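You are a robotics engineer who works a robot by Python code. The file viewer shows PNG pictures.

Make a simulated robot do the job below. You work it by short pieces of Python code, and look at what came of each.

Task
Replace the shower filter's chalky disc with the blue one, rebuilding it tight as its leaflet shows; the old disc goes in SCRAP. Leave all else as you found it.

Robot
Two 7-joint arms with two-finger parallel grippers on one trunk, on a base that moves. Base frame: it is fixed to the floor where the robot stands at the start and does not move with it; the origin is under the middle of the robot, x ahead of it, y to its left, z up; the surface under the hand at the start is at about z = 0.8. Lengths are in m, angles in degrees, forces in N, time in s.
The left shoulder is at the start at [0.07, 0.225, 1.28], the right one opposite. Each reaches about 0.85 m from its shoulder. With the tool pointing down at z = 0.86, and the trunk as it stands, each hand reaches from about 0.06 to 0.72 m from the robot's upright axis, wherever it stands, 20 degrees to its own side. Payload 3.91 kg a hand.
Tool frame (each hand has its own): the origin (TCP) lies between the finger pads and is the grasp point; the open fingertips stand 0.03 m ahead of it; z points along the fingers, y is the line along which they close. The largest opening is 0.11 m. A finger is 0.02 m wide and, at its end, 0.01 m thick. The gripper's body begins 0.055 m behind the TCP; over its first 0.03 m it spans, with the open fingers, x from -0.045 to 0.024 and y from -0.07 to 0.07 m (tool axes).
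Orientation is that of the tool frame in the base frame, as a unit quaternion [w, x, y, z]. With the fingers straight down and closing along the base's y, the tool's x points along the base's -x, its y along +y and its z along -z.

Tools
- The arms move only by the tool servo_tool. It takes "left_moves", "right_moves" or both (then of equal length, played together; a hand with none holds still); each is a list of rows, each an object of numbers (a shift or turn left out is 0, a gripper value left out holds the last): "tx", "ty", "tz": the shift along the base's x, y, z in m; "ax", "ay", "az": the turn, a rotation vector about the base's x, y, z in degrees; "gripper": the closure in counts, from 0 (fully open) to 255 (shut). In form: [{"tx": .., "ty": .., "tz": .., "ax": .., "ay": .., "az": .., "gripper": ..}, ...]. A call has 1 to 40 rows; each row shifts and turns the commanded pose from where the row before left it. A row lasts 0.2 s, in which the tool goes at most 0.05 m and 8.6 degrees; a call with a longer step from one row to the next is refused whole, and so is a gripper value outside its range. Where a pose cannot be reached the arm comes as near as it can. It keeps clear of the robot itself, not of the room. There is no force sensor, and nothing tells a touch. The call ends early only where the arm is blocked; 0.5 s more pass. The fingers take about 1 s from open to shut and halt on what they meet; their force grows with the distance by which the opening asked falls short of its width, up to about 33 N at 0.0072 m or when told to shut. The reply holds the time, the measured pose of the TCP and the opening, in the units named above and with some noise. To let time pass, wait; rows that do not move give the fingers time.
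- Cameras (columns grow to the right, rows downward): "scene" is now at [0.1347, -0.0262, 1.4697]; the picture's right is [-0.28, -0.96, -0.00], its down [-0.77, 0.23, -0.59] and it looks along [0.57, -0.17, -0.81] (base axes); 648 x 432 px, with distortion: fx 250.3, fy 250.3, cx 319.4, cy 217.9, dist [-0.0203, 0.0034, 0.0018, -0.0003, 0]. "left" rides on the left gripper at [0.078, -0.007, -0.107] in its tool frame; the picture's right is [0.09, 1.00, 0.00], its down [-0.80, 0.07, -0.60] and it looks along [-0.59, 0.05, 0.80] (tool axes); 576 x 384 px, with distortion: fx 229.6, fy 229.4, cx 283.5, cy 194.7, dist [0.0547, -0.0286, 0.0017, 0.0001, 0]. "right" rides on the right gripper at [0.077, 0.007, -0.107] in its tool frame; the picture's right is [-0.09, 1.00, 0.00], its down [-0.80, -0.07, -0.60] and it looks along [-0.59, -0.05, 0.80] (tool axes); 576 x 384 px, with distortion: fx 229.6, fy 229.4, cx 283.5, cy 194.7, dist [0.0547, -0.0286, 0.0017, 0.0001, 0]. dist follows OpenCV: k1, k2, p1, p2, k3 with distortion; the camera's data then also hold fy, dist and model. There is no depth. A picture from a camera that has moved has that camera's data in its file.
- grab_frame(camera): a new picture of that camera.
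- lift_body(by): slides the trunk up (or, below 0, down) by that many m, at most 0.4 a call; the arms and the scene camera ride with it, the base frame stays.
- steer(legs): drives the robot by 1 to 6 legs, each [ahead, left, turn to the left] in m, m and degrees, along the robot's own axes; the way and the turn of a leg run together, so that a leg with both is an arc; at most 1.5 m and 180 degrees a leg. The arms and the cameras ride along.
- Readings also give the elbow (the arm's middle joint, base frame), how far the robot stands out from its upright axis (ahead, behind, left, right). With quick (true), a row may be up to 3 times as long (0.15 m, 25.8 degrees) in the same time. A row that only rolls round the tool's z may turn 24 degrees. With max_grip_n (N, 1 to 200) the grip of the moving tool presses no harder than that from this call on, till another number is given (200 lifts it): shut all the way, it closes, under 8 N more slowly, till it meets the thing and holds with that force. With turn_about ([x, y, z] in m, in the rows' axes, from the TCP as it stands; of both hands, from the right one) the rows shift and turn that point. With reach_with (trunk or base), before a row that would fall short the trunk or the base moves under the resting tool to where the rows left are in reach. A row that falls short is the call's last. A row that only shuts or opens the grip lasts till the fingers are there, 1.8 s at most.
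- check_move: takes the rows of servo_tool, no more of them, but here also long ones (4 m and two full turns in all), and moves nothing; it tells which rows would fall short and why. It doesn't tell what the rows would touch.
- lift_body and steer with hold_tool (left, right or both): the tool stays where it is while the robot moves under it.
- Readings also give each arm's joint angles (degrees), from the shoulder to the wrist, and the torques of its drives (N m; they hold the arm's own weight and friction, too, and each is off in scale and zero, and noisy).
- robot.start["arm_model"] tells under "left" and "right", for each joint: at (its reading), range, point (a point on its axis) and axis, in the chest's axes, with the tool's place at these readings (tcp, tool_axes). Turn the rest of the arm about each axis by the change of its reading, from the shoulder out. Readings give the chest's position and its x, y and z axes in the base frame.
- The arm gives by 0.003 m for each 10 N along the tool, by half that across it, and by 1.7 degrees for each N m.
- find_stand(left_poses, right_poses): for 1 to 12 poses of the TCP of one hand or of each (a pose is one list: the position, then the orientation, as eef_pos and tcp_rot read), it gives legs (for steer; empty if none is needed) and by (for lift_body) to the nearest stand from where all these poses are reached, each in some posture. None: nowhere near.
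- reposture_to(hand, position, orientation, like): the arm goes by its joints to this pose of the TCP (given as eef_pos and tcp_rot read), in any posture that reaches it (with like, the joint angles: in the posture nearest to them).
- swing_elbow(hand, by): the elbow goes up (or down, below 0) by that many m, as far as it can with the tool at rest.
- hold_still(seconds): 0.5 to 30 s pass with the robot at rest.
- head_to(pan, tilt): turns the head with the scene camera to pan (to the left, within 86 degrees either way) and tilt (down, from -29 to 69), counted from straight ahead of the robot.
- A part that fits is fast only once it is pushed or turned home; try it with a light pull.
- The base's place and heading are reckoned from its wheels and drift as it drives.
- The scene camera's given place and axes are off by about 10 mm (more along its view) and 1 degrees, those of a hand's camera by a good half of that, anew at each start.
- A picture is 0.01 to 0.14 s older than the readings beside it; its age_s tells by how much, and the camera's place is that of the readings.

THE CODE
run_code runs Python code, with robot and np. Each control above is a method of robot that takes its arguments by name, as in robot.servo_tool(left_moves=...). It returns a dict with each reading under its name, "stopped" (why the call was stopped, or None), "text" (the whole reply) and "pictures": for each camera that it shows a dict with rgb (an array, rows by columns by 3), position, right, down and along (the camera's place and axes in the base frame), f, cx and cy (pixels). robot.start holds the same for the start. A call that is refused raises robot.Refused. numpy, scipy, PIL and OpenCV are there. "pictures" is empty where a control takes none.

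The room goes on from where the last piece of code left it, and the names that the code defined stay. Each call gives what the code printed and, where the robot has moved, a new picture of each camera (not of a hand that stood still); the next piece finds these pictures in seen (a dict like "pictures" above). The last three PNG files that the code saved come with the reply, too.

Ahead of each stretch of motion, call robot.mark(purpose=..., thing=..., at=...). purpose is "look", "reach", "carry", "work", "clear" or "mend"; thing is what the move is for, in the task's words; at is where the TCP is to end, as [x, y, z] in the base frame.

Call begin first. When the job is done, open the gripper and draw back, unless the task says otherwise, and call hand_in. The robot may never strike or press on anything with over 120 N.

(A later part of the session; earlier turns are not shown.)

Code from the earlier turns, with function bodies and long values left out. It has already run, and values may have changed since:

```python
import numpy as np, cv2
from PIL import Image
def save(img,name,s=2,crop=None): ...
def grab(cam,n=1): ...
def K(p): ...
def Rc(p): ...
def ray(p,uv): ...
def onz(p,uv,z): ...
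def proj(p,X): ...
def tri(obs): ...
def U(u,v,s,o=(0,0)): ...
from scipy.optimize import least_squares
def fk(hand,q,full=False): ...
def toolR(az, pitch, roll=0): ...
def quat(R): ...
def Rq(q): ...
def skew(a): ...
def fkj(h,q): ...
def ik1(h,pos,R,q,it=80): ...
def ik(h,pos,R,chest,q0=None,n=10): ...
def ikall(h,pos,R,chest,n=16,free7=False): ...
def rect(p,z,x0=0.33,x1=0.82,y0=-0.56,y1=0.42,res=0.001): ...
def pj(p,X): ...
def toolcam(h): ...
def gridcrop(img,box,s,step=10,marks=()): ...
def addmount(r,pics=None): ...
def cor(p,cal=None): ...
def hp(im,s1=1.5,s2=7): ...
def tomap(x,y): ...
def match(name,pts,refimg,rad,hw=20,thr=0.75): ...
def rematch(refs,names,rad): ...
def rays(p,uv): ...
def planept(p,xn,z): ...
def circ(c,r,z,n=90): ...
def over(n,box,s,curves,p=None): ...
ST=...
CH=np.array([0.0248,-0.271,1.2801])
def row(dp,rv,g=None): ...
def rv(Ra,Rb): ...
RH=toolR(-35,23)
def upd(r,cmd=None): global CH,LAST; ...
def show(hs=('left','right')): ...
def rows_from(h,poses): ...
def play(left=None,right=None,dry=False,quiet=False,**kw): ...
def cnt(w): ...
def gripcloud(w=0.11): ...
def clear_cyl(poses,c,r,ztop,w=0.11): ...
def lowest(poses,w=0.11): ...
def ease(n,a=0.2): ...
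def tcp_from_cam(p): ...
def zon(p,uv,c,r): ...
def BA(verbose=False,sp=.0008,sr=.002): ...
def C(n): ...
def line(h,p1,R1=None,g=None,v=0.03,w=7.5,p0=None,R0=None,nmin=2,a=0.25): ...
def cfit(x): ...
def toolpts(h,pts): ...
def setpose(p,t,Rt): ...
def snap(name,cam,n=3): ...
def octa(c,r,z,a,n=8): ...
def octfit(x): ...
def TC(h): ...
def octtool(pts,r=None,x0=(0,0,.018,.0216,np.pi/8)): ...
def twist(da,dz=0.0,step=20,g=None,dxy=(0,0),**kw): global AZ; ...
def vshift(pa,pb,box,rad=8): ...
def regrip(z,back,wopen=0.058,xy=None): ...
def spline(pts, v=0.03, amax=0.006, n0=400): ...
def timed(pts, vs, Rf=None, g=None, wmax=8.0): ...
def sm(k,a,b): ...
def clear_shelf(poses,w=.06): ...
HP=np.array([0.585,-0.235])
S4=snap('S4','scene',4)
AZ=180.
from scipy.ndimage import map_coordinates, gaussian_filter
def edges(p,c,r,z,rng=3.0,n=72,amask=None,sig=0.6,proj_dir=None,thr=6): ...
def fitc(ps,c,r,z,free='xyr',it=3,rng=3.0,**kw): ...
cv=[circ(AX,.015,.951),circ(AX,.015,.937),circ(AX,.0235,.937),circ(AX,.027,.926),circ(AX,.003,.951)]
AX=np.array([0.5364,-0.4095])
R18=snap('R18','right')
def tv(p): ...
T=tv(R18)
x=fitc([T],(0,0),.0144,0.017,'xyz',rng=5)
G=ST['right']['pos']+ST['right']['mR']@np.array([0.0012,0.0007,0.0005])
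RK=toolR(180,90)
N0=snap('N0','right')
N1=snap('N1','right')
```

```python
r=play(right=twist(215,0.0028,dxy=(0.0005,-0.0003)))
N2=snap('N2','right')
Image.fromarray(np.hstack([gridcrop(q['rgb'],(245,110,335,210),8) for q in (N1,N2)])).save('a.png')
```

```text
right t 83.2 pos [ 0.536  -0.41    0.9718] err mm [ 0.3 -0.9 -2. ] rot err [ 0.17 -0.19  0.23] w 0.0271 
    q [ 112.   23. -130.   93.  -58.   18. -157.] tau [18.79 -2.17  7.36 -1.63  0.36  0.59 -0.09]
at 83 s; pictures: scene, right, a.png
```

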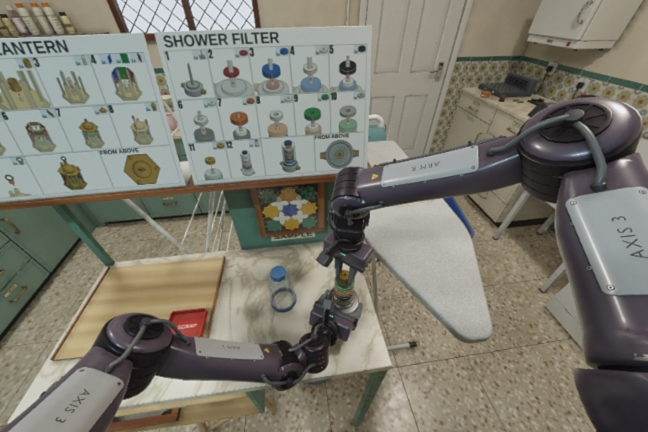

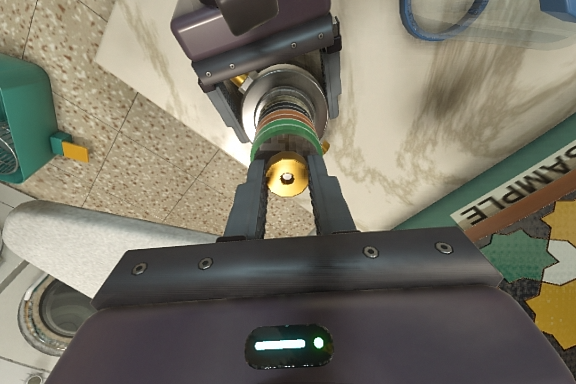

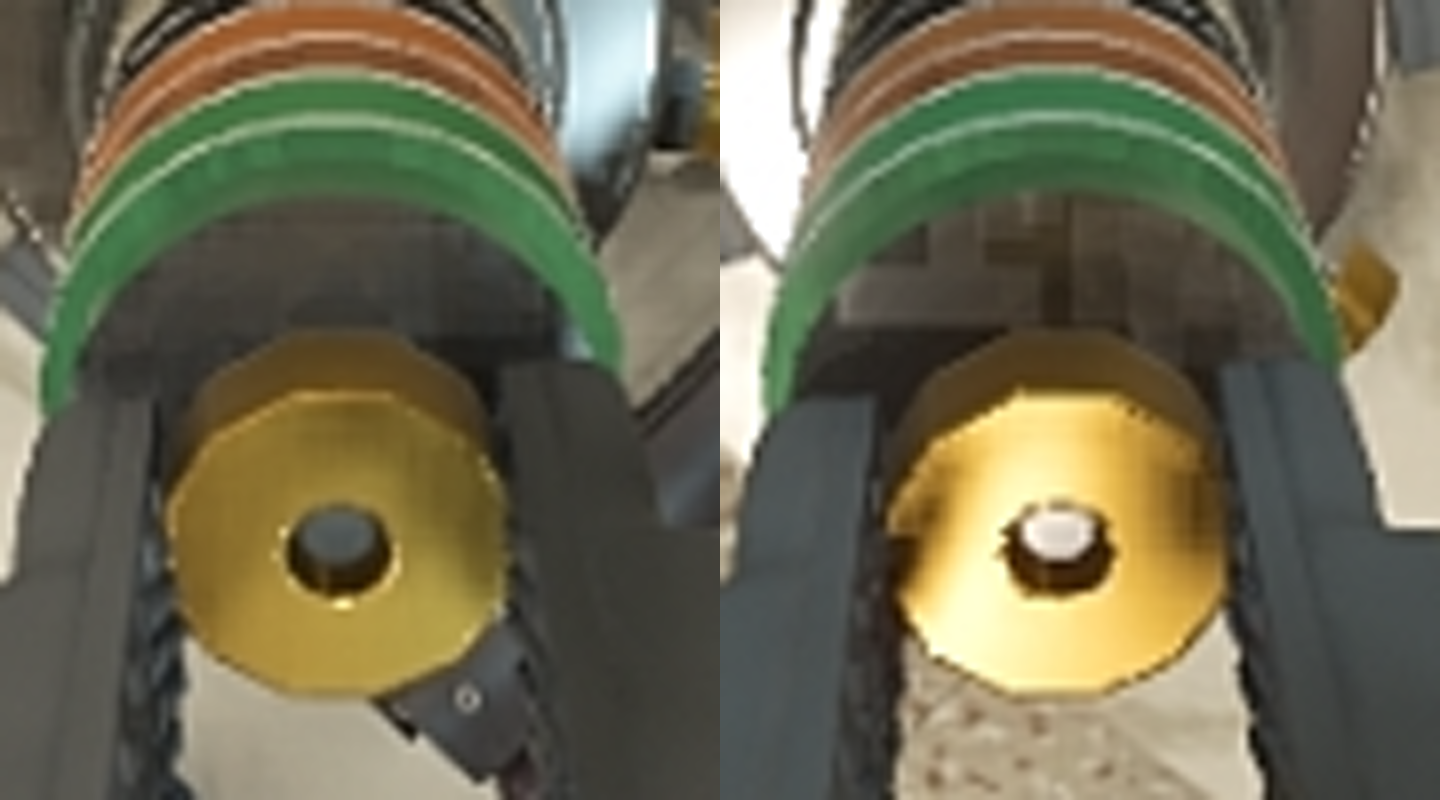

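```python
r=play(right=regrip(0.9712,-300,wopen=0.042))
r=play(right=twist(300,0.004))
N3=snap('N3','right')
Image.fromarray(np.hstack([gridcrop(q['rgb'],(245,110,335,210),8) for q in (N2,N3)])).save('a.png')
```

```text
right t 88.4 pos [ 0.5361 -0.4097  0.9716] err mm [ 0.4 -0.6  0.4] rot err [ 0.11  0.01 -0.18] w 0.0285 
    q [ 101.   28. -114.   90.  -71.   10.  136.] tau [17.74 -2.17  7.56 -0.15  0.28  0.43 -0.07]
right t 92.6 pos [ 0.5357 -0.4096  0.9728] err mm [ 0.  -0.5 -2.4] rot err [ 0.06 -0.15 -0.18] w 0.0285 
    q [ 113.   22. -132.   94.  -56.   19. -156.] tau [19.62 -1.68  7.61 -2.02  0.32  0.76 -0.17]
at 93 s; pictures: scene, a.png
```

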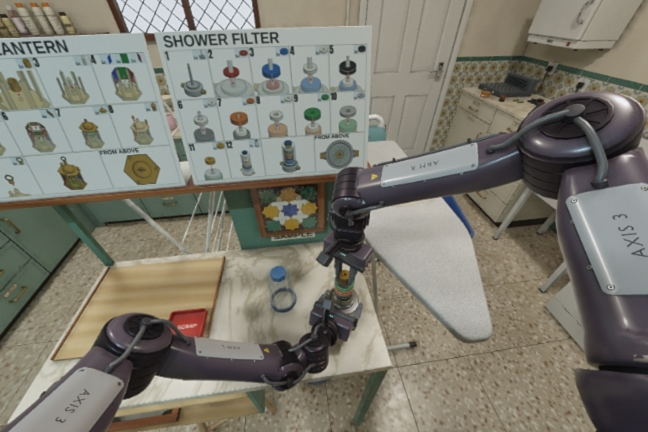

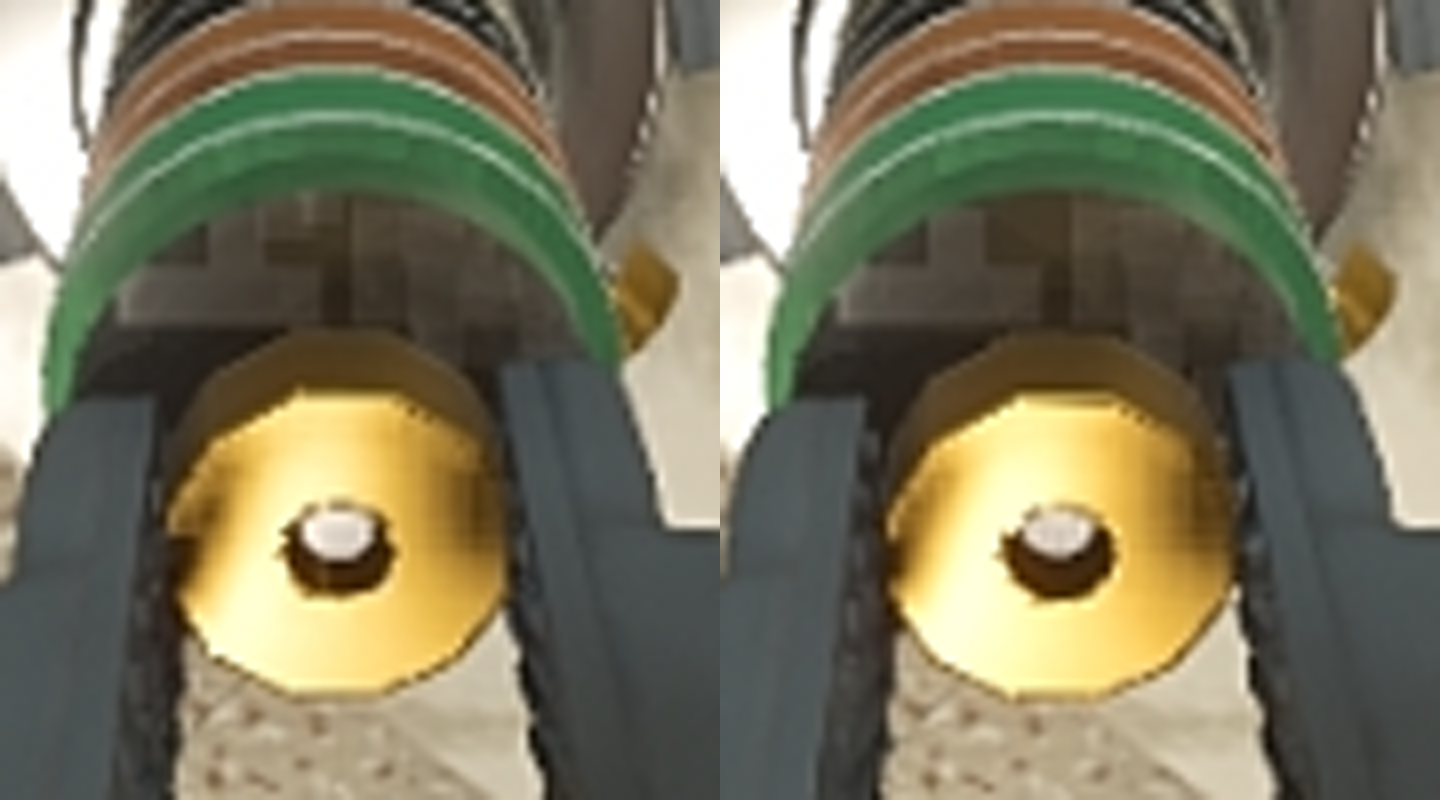

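```python
r=play(right=regrip(0.9720,-300,wopen=0.042))
r=play(right=twist(150,0.0038))
N4=snap('N4','right')
Image.fromarray(np.hstack([gridcrop(q['rgb'],(245,110,335,210),8) for q in (N3,N4)])).save('a.png')
```

```text
right t 97.6 pos [ 0.536  -0.4094  0.9723] err mm [ 0.3 -0.3  0.3] rot err [-0.13  0.1  -0.52] w 0.0288 
    q [ 100.   29. -112.   90.  -73.    9.  136.] tau [17.54 -2.14  7.48 -0.14  0.16  0.47 -0.07]
right t 100.1 pos [ 0.5352 -0.4093  0.9729] err mm [-0.5 -0.2 -2.9] rot err [ 0.    0.   -0.29] w 0.0288 
    q [ 109.   25. -126.   93.  -62.   16.   -8.] tau [22.67 -1.77  9.75 -2.5   0.12  0.39 -0.07]
at 100 s; pictures: scene, right, a.png
```

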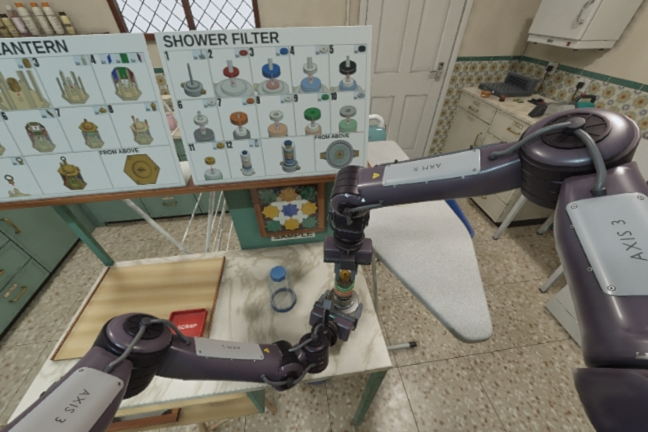

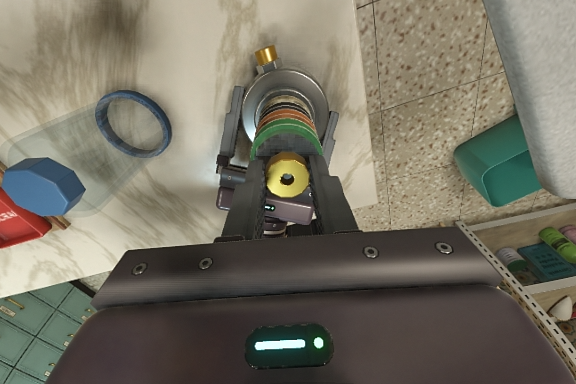

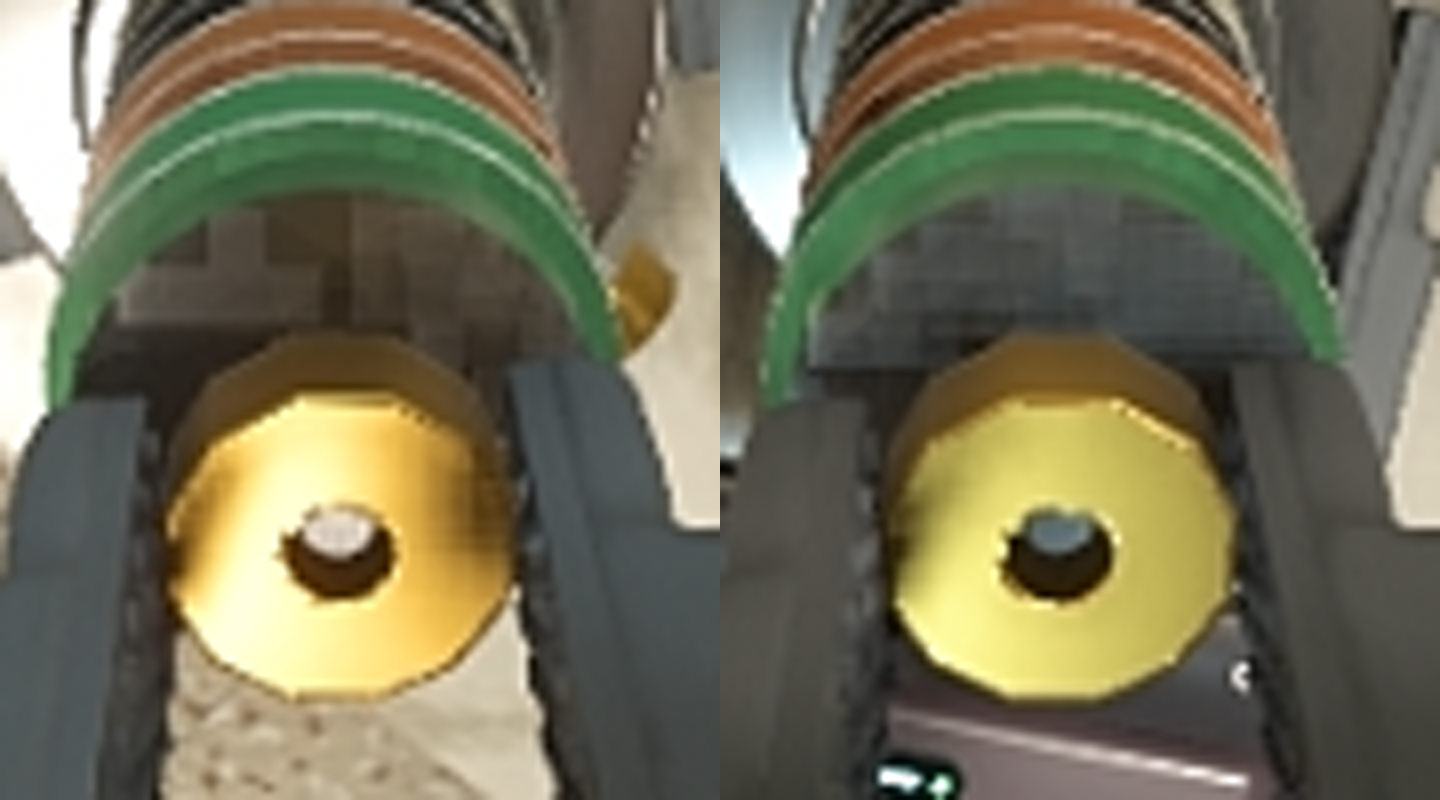

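```python
r=play(right=twist(155,0.0)); TOT=905
def held(): return ST['right']['m'][2]-ST['right']['pos'][2]<-0.0015
print(held())
if held():
    r=play(right=regrip(0.9728,-315,wopen=0.042))
    r=play(right=twist(205,0.0038)); TOT+=205
N5=snap('N5','right'); print(TOT,AZ)
Image.fromarray(np.hstack([gridcrop(q['rgb'],(245,110,335,210),8) for q in (N4,N5)])).save('a.png')
```

```text
right t 102.6 pos [ 0.5346 -0.409   0.9741] err mm [-1.1  0.1 -1.7] rot err [-0.08 -0.22  0.01] w 0.0288 
    q [ 112.   23. -130.   94.  -58.   18. -162.] tau [21.23 -1.08  8.44 -2.17  0.1   0.64 -0.15]
True
right t 108.0 pos [ 0.5347 -0.4093  0.9737] err mm [-1.  -0.2  0.9] rot err [-0.12  0.11 -0.41] w 0.0288 
    q [ 100.   29. -113.   90.  -72.    9.  146.] tau [17.38 -2.14  7.56 -0.26  0.3   0.52 -0.09]
right t 111.0 pos [ 0.536  -0.4093  0.9734] err mm [ 0.3 -0.2 -3.2] rot err [-0.17  0.19  0.02] w 0.0288 
    q [ 110.   24. -127.   92.  -61.   17.  -54.] tau [20.88 -1.33  9.13 -2.28  0.24  0.63 -0.13]
1110 390.0
at 111 s; pictures: scene, right, a.png
```

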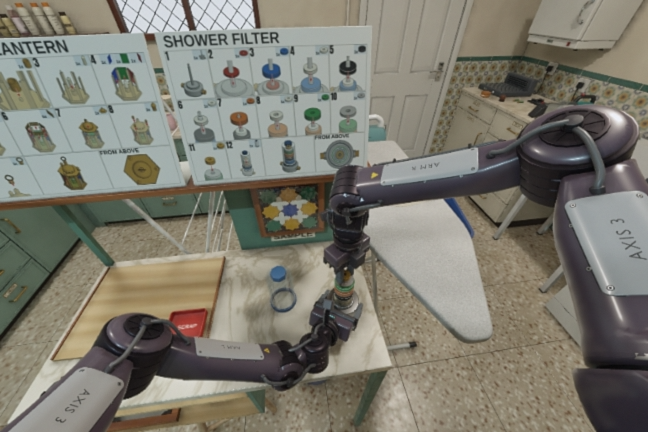

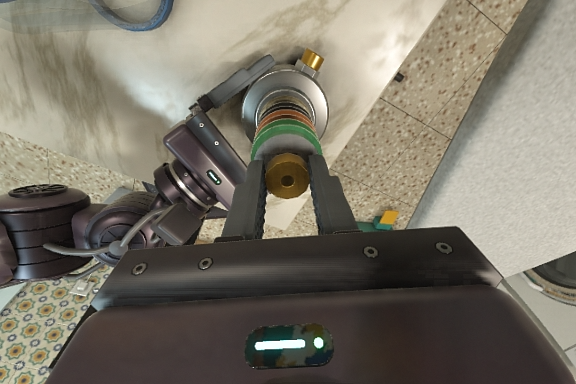

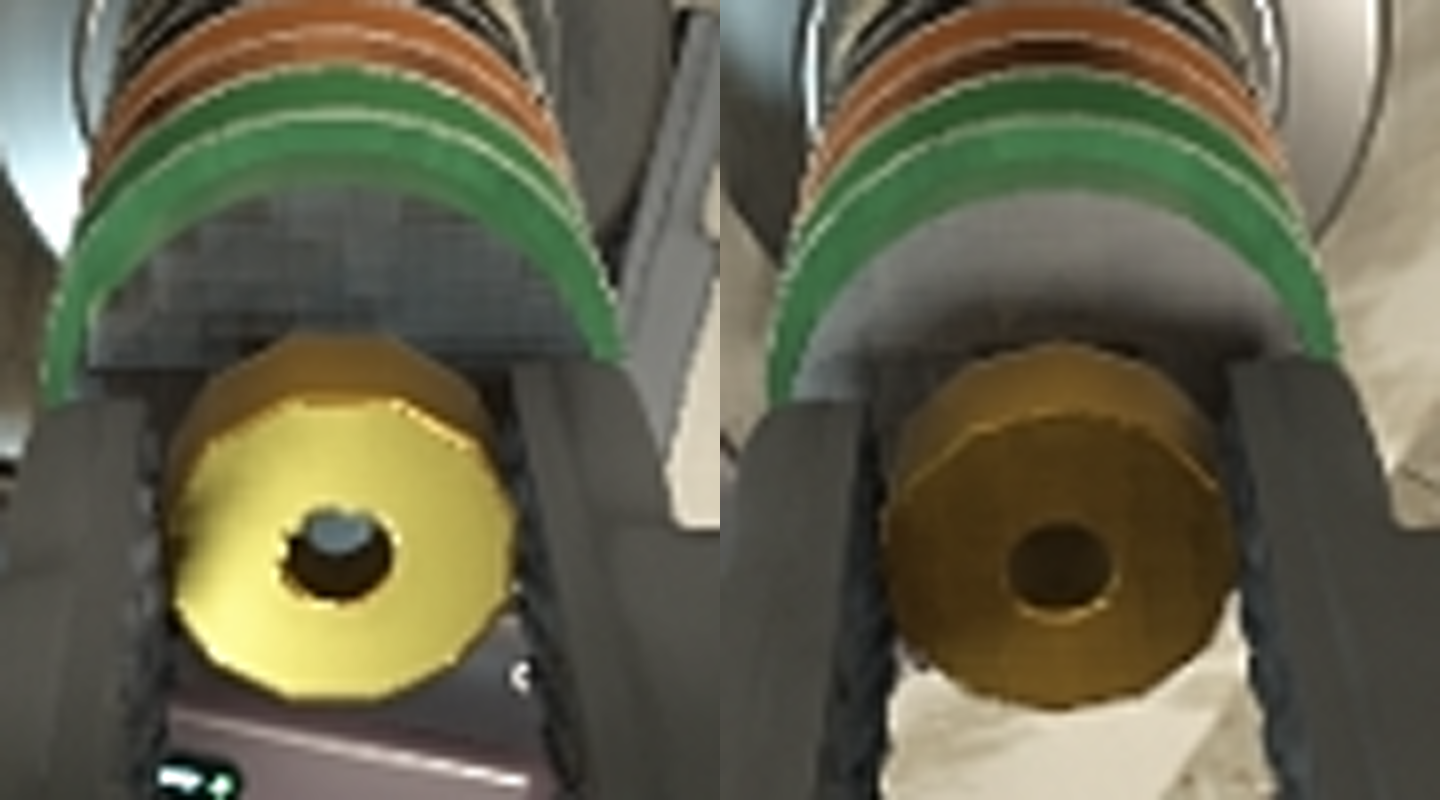

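```python
r=play(right=twist(110,0.0003,step=23)); TOT+=110
print(TOT,held())
if held():
    r=play(right=regrip(0.9745,-315,wopen=0.042))
    r=play(right=twist(315,0.0042,step=23)); TOT+=315
N6=snap('N6','right'); print(TOT,AZ,held())
Image.fromarray(np.hstack([gridcrop(q['rgb'],(245,110,335,210),8) for q in (N3,N6)])).save('a.png')
```

```text
right t 112.6 pos [ 0.5365 -0.4081  0.974 ] err mm [ 0.8  1.  -2.9] rot err [-0.25 -0.03 -0.35] w 0.0288 
    q [ 113.   23. -131.   94.  -58.   19. -161.] tau [21.41 -1.87  8.66 -2.78  0.44  0.42 -0.11]
1220 True
right t 118.3 pos [ 0.5367 -0.4098  0.9769] err mm [ 1.  -0.7  2.4] rot err [ 0.12 -0.11 -0.41] w 0.0288 
    q [ 101.   29. -113.   90.  -72.    9.  146.] tau [17.31 -2.43  7.56 -0.68  0.23  0.58 -0.1 ]
right t 122.1 pos [ 0.5349 -0.4083  0.9792] err mm [-0.8  0.8  0.5] rot err [-0.04 -0.11 -0.35] w 0.0288 
    q [ 115.   22. -133.   94.  -56.   20. -160.] tau [17.15 -1.52  6.63 -1.47  0.6   0.6  -0.12]
1535 500.0 False
at 122 s; pictures: scene, right, a.png
```

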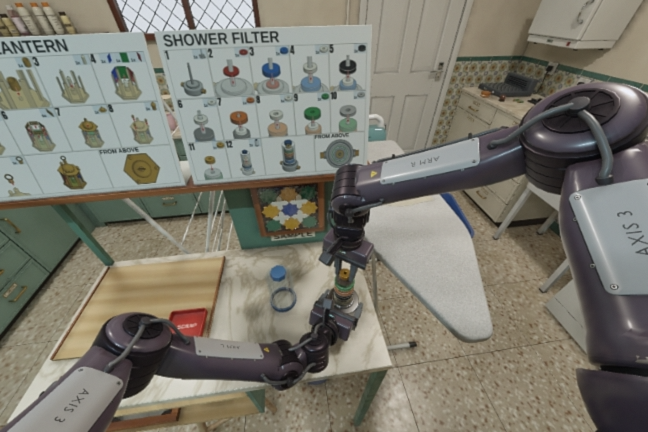

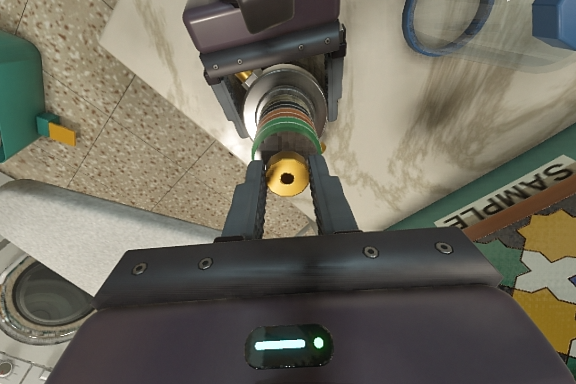

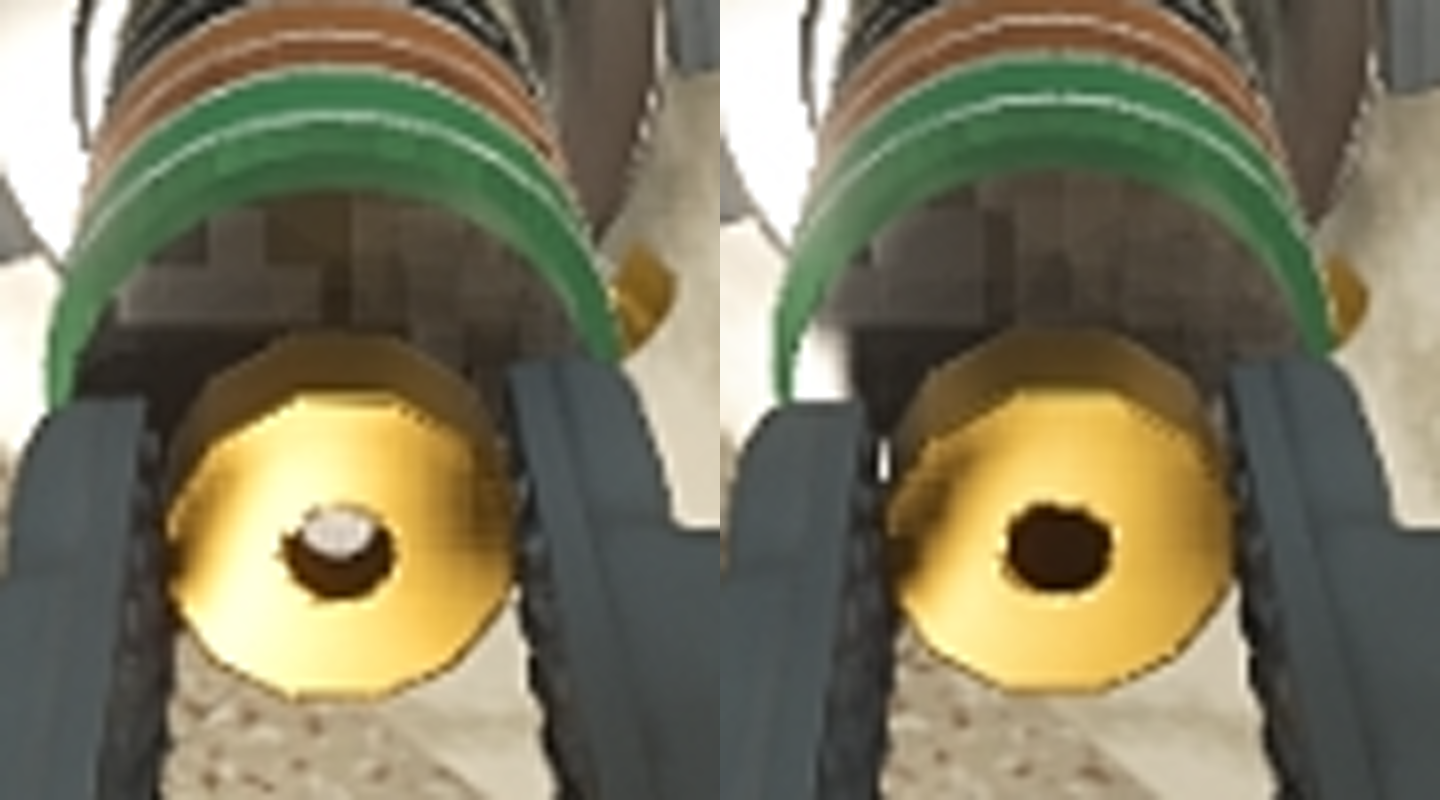

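```python
NUT1=dict(cmd=ST['right']['pos'].copy(),m=ST['right']['m'].copy(),az=AZ)
G=ST['right']['pos'].copy(); RK=ST['right']['R']
r=play(right=[(G+[0,0,.002],RK),(G+[0,0,.004],RK)])
N7=snap('N7','right')
Image.fromarray(np.hstack([gridcrop(q['rgb'],(245,110,335,210),8) for q in (N6,N7)])).save('a.png')
```

```text
right t 122.7 pos [ 0.5349 -0.4079  0.9821] err mm [-0.8  1.2 -0.6] rot err [-0.15 -0.07  0.12] w 0.0288 
    q [ 115.   22. -133.   94.  -56.   20. -160.] tau [17.42 -1.43  6.97 -1.6   0.41  0.71 -0.11]
at 123 s; pictures: scene, right, a.png
```

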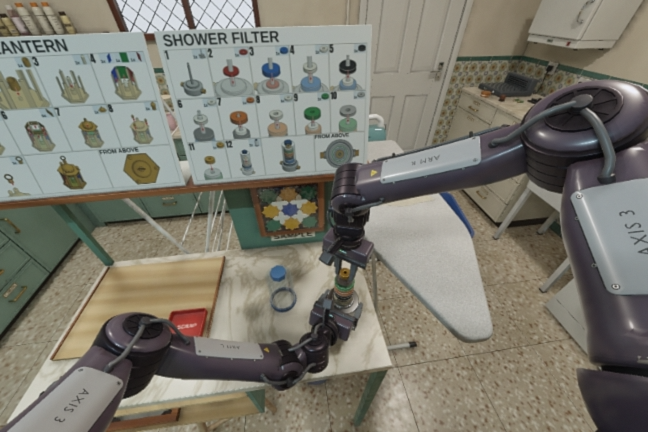

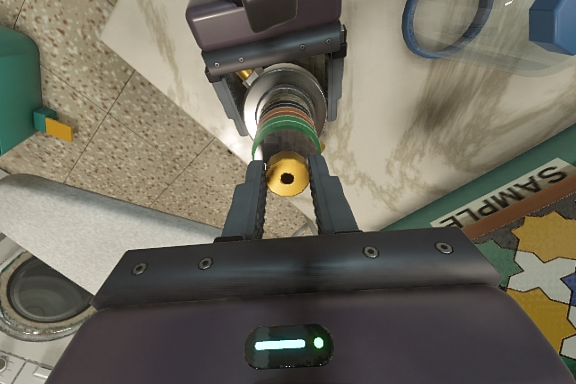

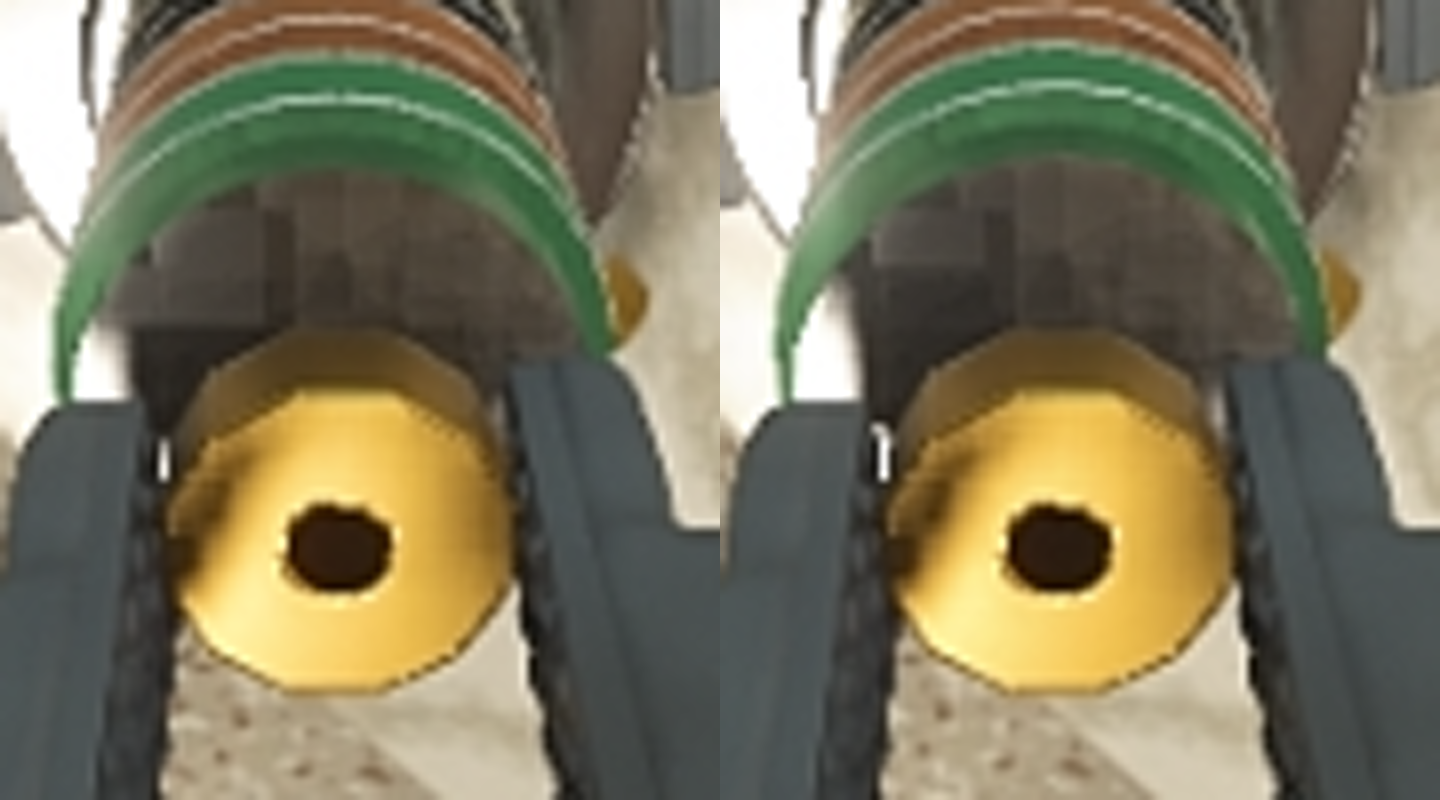

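```python
G=ST['right']['pos'].copy()
robot.mark(purpose="carry",thing="brass nut",at=[0.43,-0.46,0.83])
r=play(right=timed([G,G+[0,0,.02],G+[0,0,.055]],[.005,.014,.012],lambda k:RK))
N8=snap('N8','right'); save(N8['rgb'],'a.png',10,(235,70,340,215))
```

```text
right t 124.2 pos [ 0.5335 -0.4091  1.0386] err mm [-2.2 -0.   0.9] rot err [-0.04 -0.11 -0.24] w 0.0288 
    q [ 122.   24. -131.   96.  -60.   26. -161.] tau [16.96 -1.74  6.11 -3.85  0.01  0.12 -0.13]
at 124 s; pictures: scene, right, a.png
```

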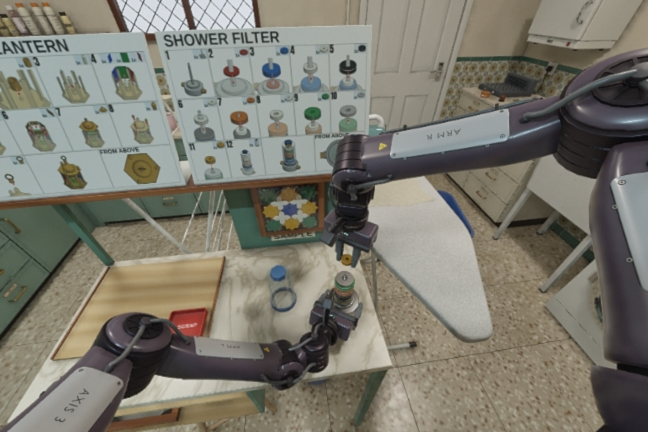

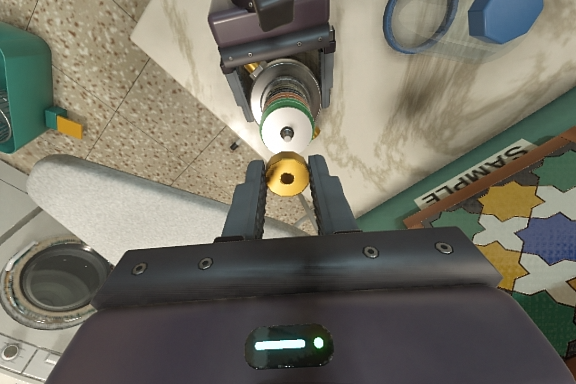

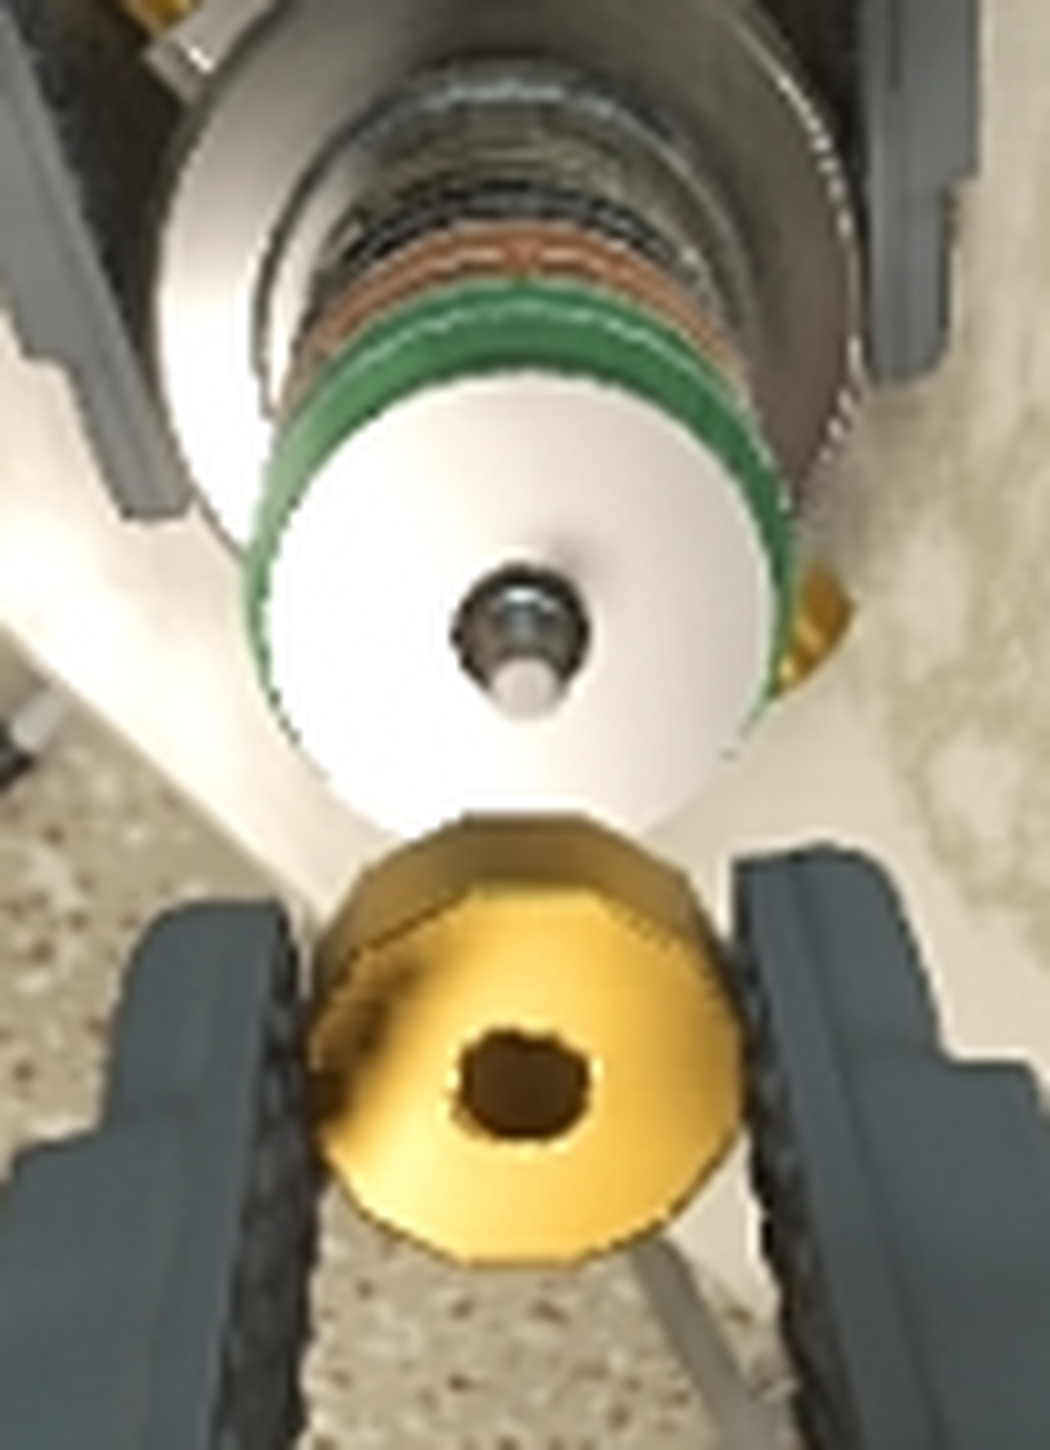

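```python
rematch(['R0','L1'],['N8'],5)
print('tip',tri([(C('N8'),U(526,686,10,(235,70))),(C('R17'),U(548,728,12,(240,90))),(C('N1'),U(340,535,8,(245,110))),(C('N2'),U(338,533,8,(245,110)))]))
print('plate hole',fitc([C('N8')],AX,.0066,.935,rng=2),'plate',fitc([C('N8')],AX,.0235,.935))
print('blue',tri([(C('S0'),U(497,659,2.5)),(C('L0'),U(1259,333,3)),(C('L1'),(552.5,114))]))
Image.fromarray(np.vstack([rect(C(n),0.812,0.45,0.66,-0.06,0.34,0.0004) for n in ('L0','L1','S1')])).save('a.png')
def GP_(g,R,d=0.02): return np.array(g)-d*R[:,2]
for name,h,g,az in [('Lrod low','left',[*AX,.85],-50),('Lrod top','left',[*AX,.975],-50),('Lrod low','left',[*AX,.85],-35),('Lrod top','left',[*AX,.975],-35),('Lblue','left',[.55,.22,.81],20),('Lscrap','left',[.545,.03,.82],-10),('Lsp','left',[.47,-.27,.803],-50),
   ('Rblack','right',[*AX,.873],45),('Rtop','right',[*AX,.975],45),('Rblack','right',[*AX,.873],70),('Rtop','right',[*AX,.975],70),('Rpark','right',[.64,-.445,.83],75),('Rpark2','right',[.41,-.46,.83],60)]:
    R=toolR(az,57); seed=[55,12,-115,76,28,-31,-110] if h=='left' else [80,30,-115,90,-40,0,-100]
    e,q,mg=ik1(h,GP_(g,R)-CH,R,seed); print(name,az,round(e,1),round(mg),q.round(0),(fkj(h,q)[3][3]+CH).round(2))
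```

```text
tip (array([ 0.5355, -0.4093,  0.9517]), [array([0. , 0.2]), array([ 0.3, -0.5]), array([ 0.1, -0.1]), array([0.3, 0.4])])
plate hole (array([ 0.5364, -0.4104,  0.0065,  0.935 ]), 0.09, 63) plate (array([ 0.5364, -0.4105,  0.024 ,  0.935 ]), 0.12, 63)
blue (array([0.5552, 0.2306, 0.8208]), [array([-0.3, -0.2]), array([-0.3,  0.4]), array([ 0.1, -0.8])])
Lrod low -50 0.0 32 [ 61.   9. -89.  77. -42. -30. -93.] [ 0.35 -0.01  1.14]
Lrod top -50 0.0 27 [ 79.  10. -89.  88. -57. -24. -72.] [ 0.38 -0.01  1.22]
Lrod low -35 0.0 30 [ 55.   7. -83.  77. -43. -45. -86.] [ 0.34 -0.03  1.11]
Lrod top -35 0.0 23 [ 82.   6. -92.  87. -61. -31. -52.] [ 0.39 -0.03  1.24]
Lblue 20 0.0 58 [ 52.  73. -87.  86. -25. -23. -68.] [0.18 0.24 1.21]
Lscrap -10 0.0 44 [ 53.  67. -89. 100. -24. -25. -86.] [0.2  0.23 1.2 ]
Lsp -50 0.0 44 [  53.   37.  -93.  100.  -29.  -32. -103.] [0.29 0.12 1.13]
Rblack 45 0.0 40 [  65.   57.  -91.  104.  -37.  -15. -101.] [ 0.25 -0.73  1.2 ]
Rtop 45 0.0 31 [ 80.  61. -91. 113. -50. -11. -88.] [ 0.25 -0.74  1.25]
Rblack 70 0.0 43 [  72.   54.  -97.   95.  -41.    5. -122.] [ 0.27 -0.72  1.22]
Rtop 70 0.0 33 [  84.   58.  -94.  104.  -51.    9. -114.] [ 0.26 -0.74  1.26]
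Rpark 75 0.0 37 [  76.   34. -110.   56.  -37.   29. -132.] [ 0.34 -0.64  1.21]
Rpark2 60 0.0 28 [  52.   74.  -94.  116.  -26.   -8. -125.] [ 0.17 -0.78  1.22]
at 124 s; pictures: a.png
```

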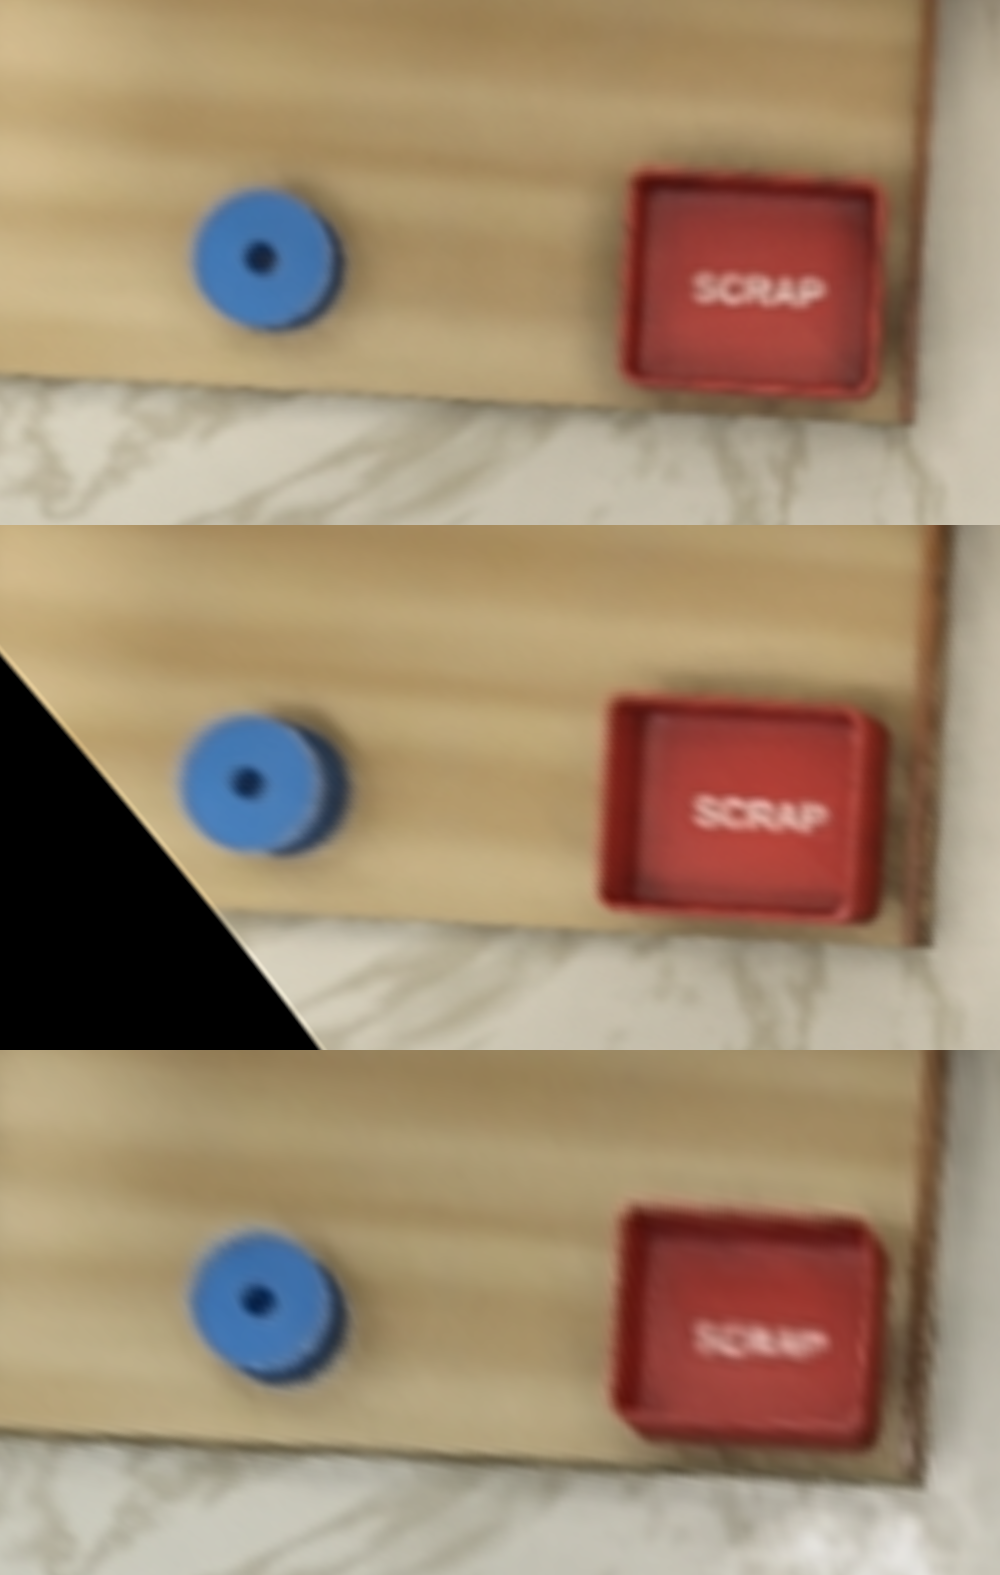

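```python
T=tv(N8)
for v in (888,815):
    o_,d_=ray(T,U(527,v,10,(235,70))); print('near edge z if x=0.0143+.0005:',o_+d_*(0.0148-o_[0])/d_[0])
o_,d_=ray(T,U(527,1268,10,(235,70))); print('far edge',o_+d_*(-0.0138-o_[0])/d_[0])
AX=np.array([0.5360,-0.4097]); NP=np.array([0.41,-0.45])
LW=GP_([0.445,-0.225,0.985],toolR(-45,57))
H0=ST['left']['pos'].copy()
wl=[H0,H0-0.045*RH[:,2]+[0,0,.006],H0-0.085*RH[:,2]+[0,0.02,.04],LW]
pl=timed(wl,[.012,.022,.03,.012],lambda k:toolR(-35-10*sm(k,1,3),23+34*sm(k,1.2,3)))
print(clear_cyl(pl,AX,.027,.952).round(3),clear_cyl(pl,HP,.04,.95).round(3),lowest(pl).round(3))
G=ST['right']['pos'].copy()
wr=[G,[0.50,-0.45,1.045],[0.43,-0.465,0.99],[*NP,0.90],[*NP,0.85],[*NP,0.8295]]
pr=timed(wr,[.008,.018,.024,.024,.012,.005],lambda k:toolR(140-50*sm(k,0,2.8),90))
pr=[(G,RK)]*4+pr
print(len(pl),len(pr),clear_cyl(pr,AX,.027,.952,.03).round(3))
from scipy.spatial import cKDTree
def gap2(pl,pr,wl_=.11,wr_=.05):
    n=max(len(pl),len(pr)); A=gripcloud(wl_); B=gripcloud(wr_); out=[]
    for i in range(n):
        a=pl[min(i,len(pl)-1)]; b=pr[min(i,len(pr)-1)]
        out.append(cKDTree(a[0]+A@a[1].T).query(b[0]+B@b[1].T)[0].min())
    return np.array(out)
print(gap2(pl,pr).round(3))
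play(left=pl,right=pr,dry=True)
```

```text
near edge z if x=0.0143+.0005: [0.0148 0.0014 0.0175]
near edge z if x=0.0143+.0005: [0.0148 0.0016 0.0276]
far edge [-0.0138 -0.0011  0.0177]
[0.027 0.027 0.032 0.039 0.048 0.059 0.071 0.083 0.096 0.108 0.119 0.129 0.139 0.149 0.157] [0.06  0.061 0.06  0.057 0.053 0.049 0.044 0.041 0.039 0.039 0.041 0.045 0.051 0.058 0.065] [0.811 0.818 0.828 0.841 0.856 0.87  0.887 0.902 0.916 0.928 0.939 0.949 0.957 0.964 0.971]
15 23 [0.056 0.056 0.056 0.056 0.058 0.06  0.062 0.063 0.063 0.06  0.058 0.059 0.064 0.066 0.064 0.046 0.034 0.031 0.031 0.031 0.031 0.031 0.031]
[0.065 0.072 0.083 0.095 0.098 0.077 0.064 0.057 0.052 0.045 0.044 0.054 0.065 0.074 0.084 0.07  0.062 0.06  0.06  0.059 0.06  0.059 0.06 ]
23 rows: every row is in reach
at 124 s; pictures: scene
```

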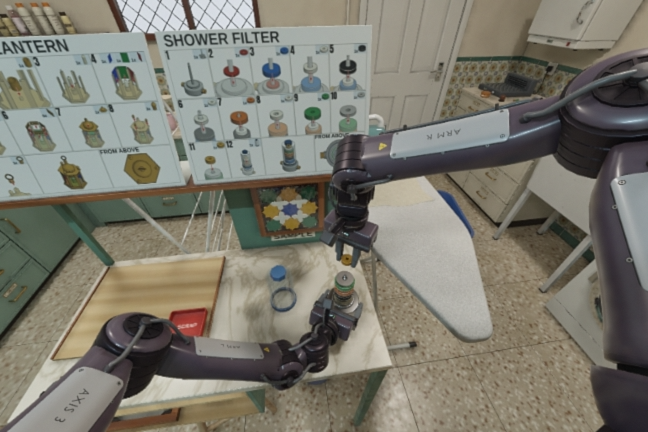

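```python
HOLDP=H0.copy()
robot.mark(purpose="clear",thing="shower filter's base",at=LW.tolist())
r=play(left=[(H0,RH,0)],quiet=True); print(ST['left']['w']); assert ST['left']['w']>0.105
robot.mark(purpose="carry",thing="brass nut",at=[NP[0],NP[1],0.83])
r=play(left=pl,right=pr); AZ=90.
R19=snap('R19','right'); L19=snap('L19','left')
save(R19['rgb'],'a.png',2.5); save(L19['rgb'],'b.png',2.5)
```

```text
0.1098
left t 130.6 pos [ 0.4368 -0.2158  1.0019] err mm [-0.5  1.5  0.1] rot err [-0.03 -0.24 -0.38] w 0.1098 
    q [ 85.  50. -96. 130. -55. -26. -64.] tau [13.78 -0.42  7.25  0.69  1.09 -0.48  0.04]
right t 130.6 pos [ 0.4071 -0.4489  0.8337] err mm [-2.9  1.1  4.2] rot err [-0.32 -0.16 -0.32] w 0.0288 
    q [  89.   40. -125.  108.  -56.  -12. -114.] tau [13.26 -1.06  5.54  1.59  0.19  0.1  -0.08]
at 131 s; pictures: scene, right, left, a.png, b.png
```

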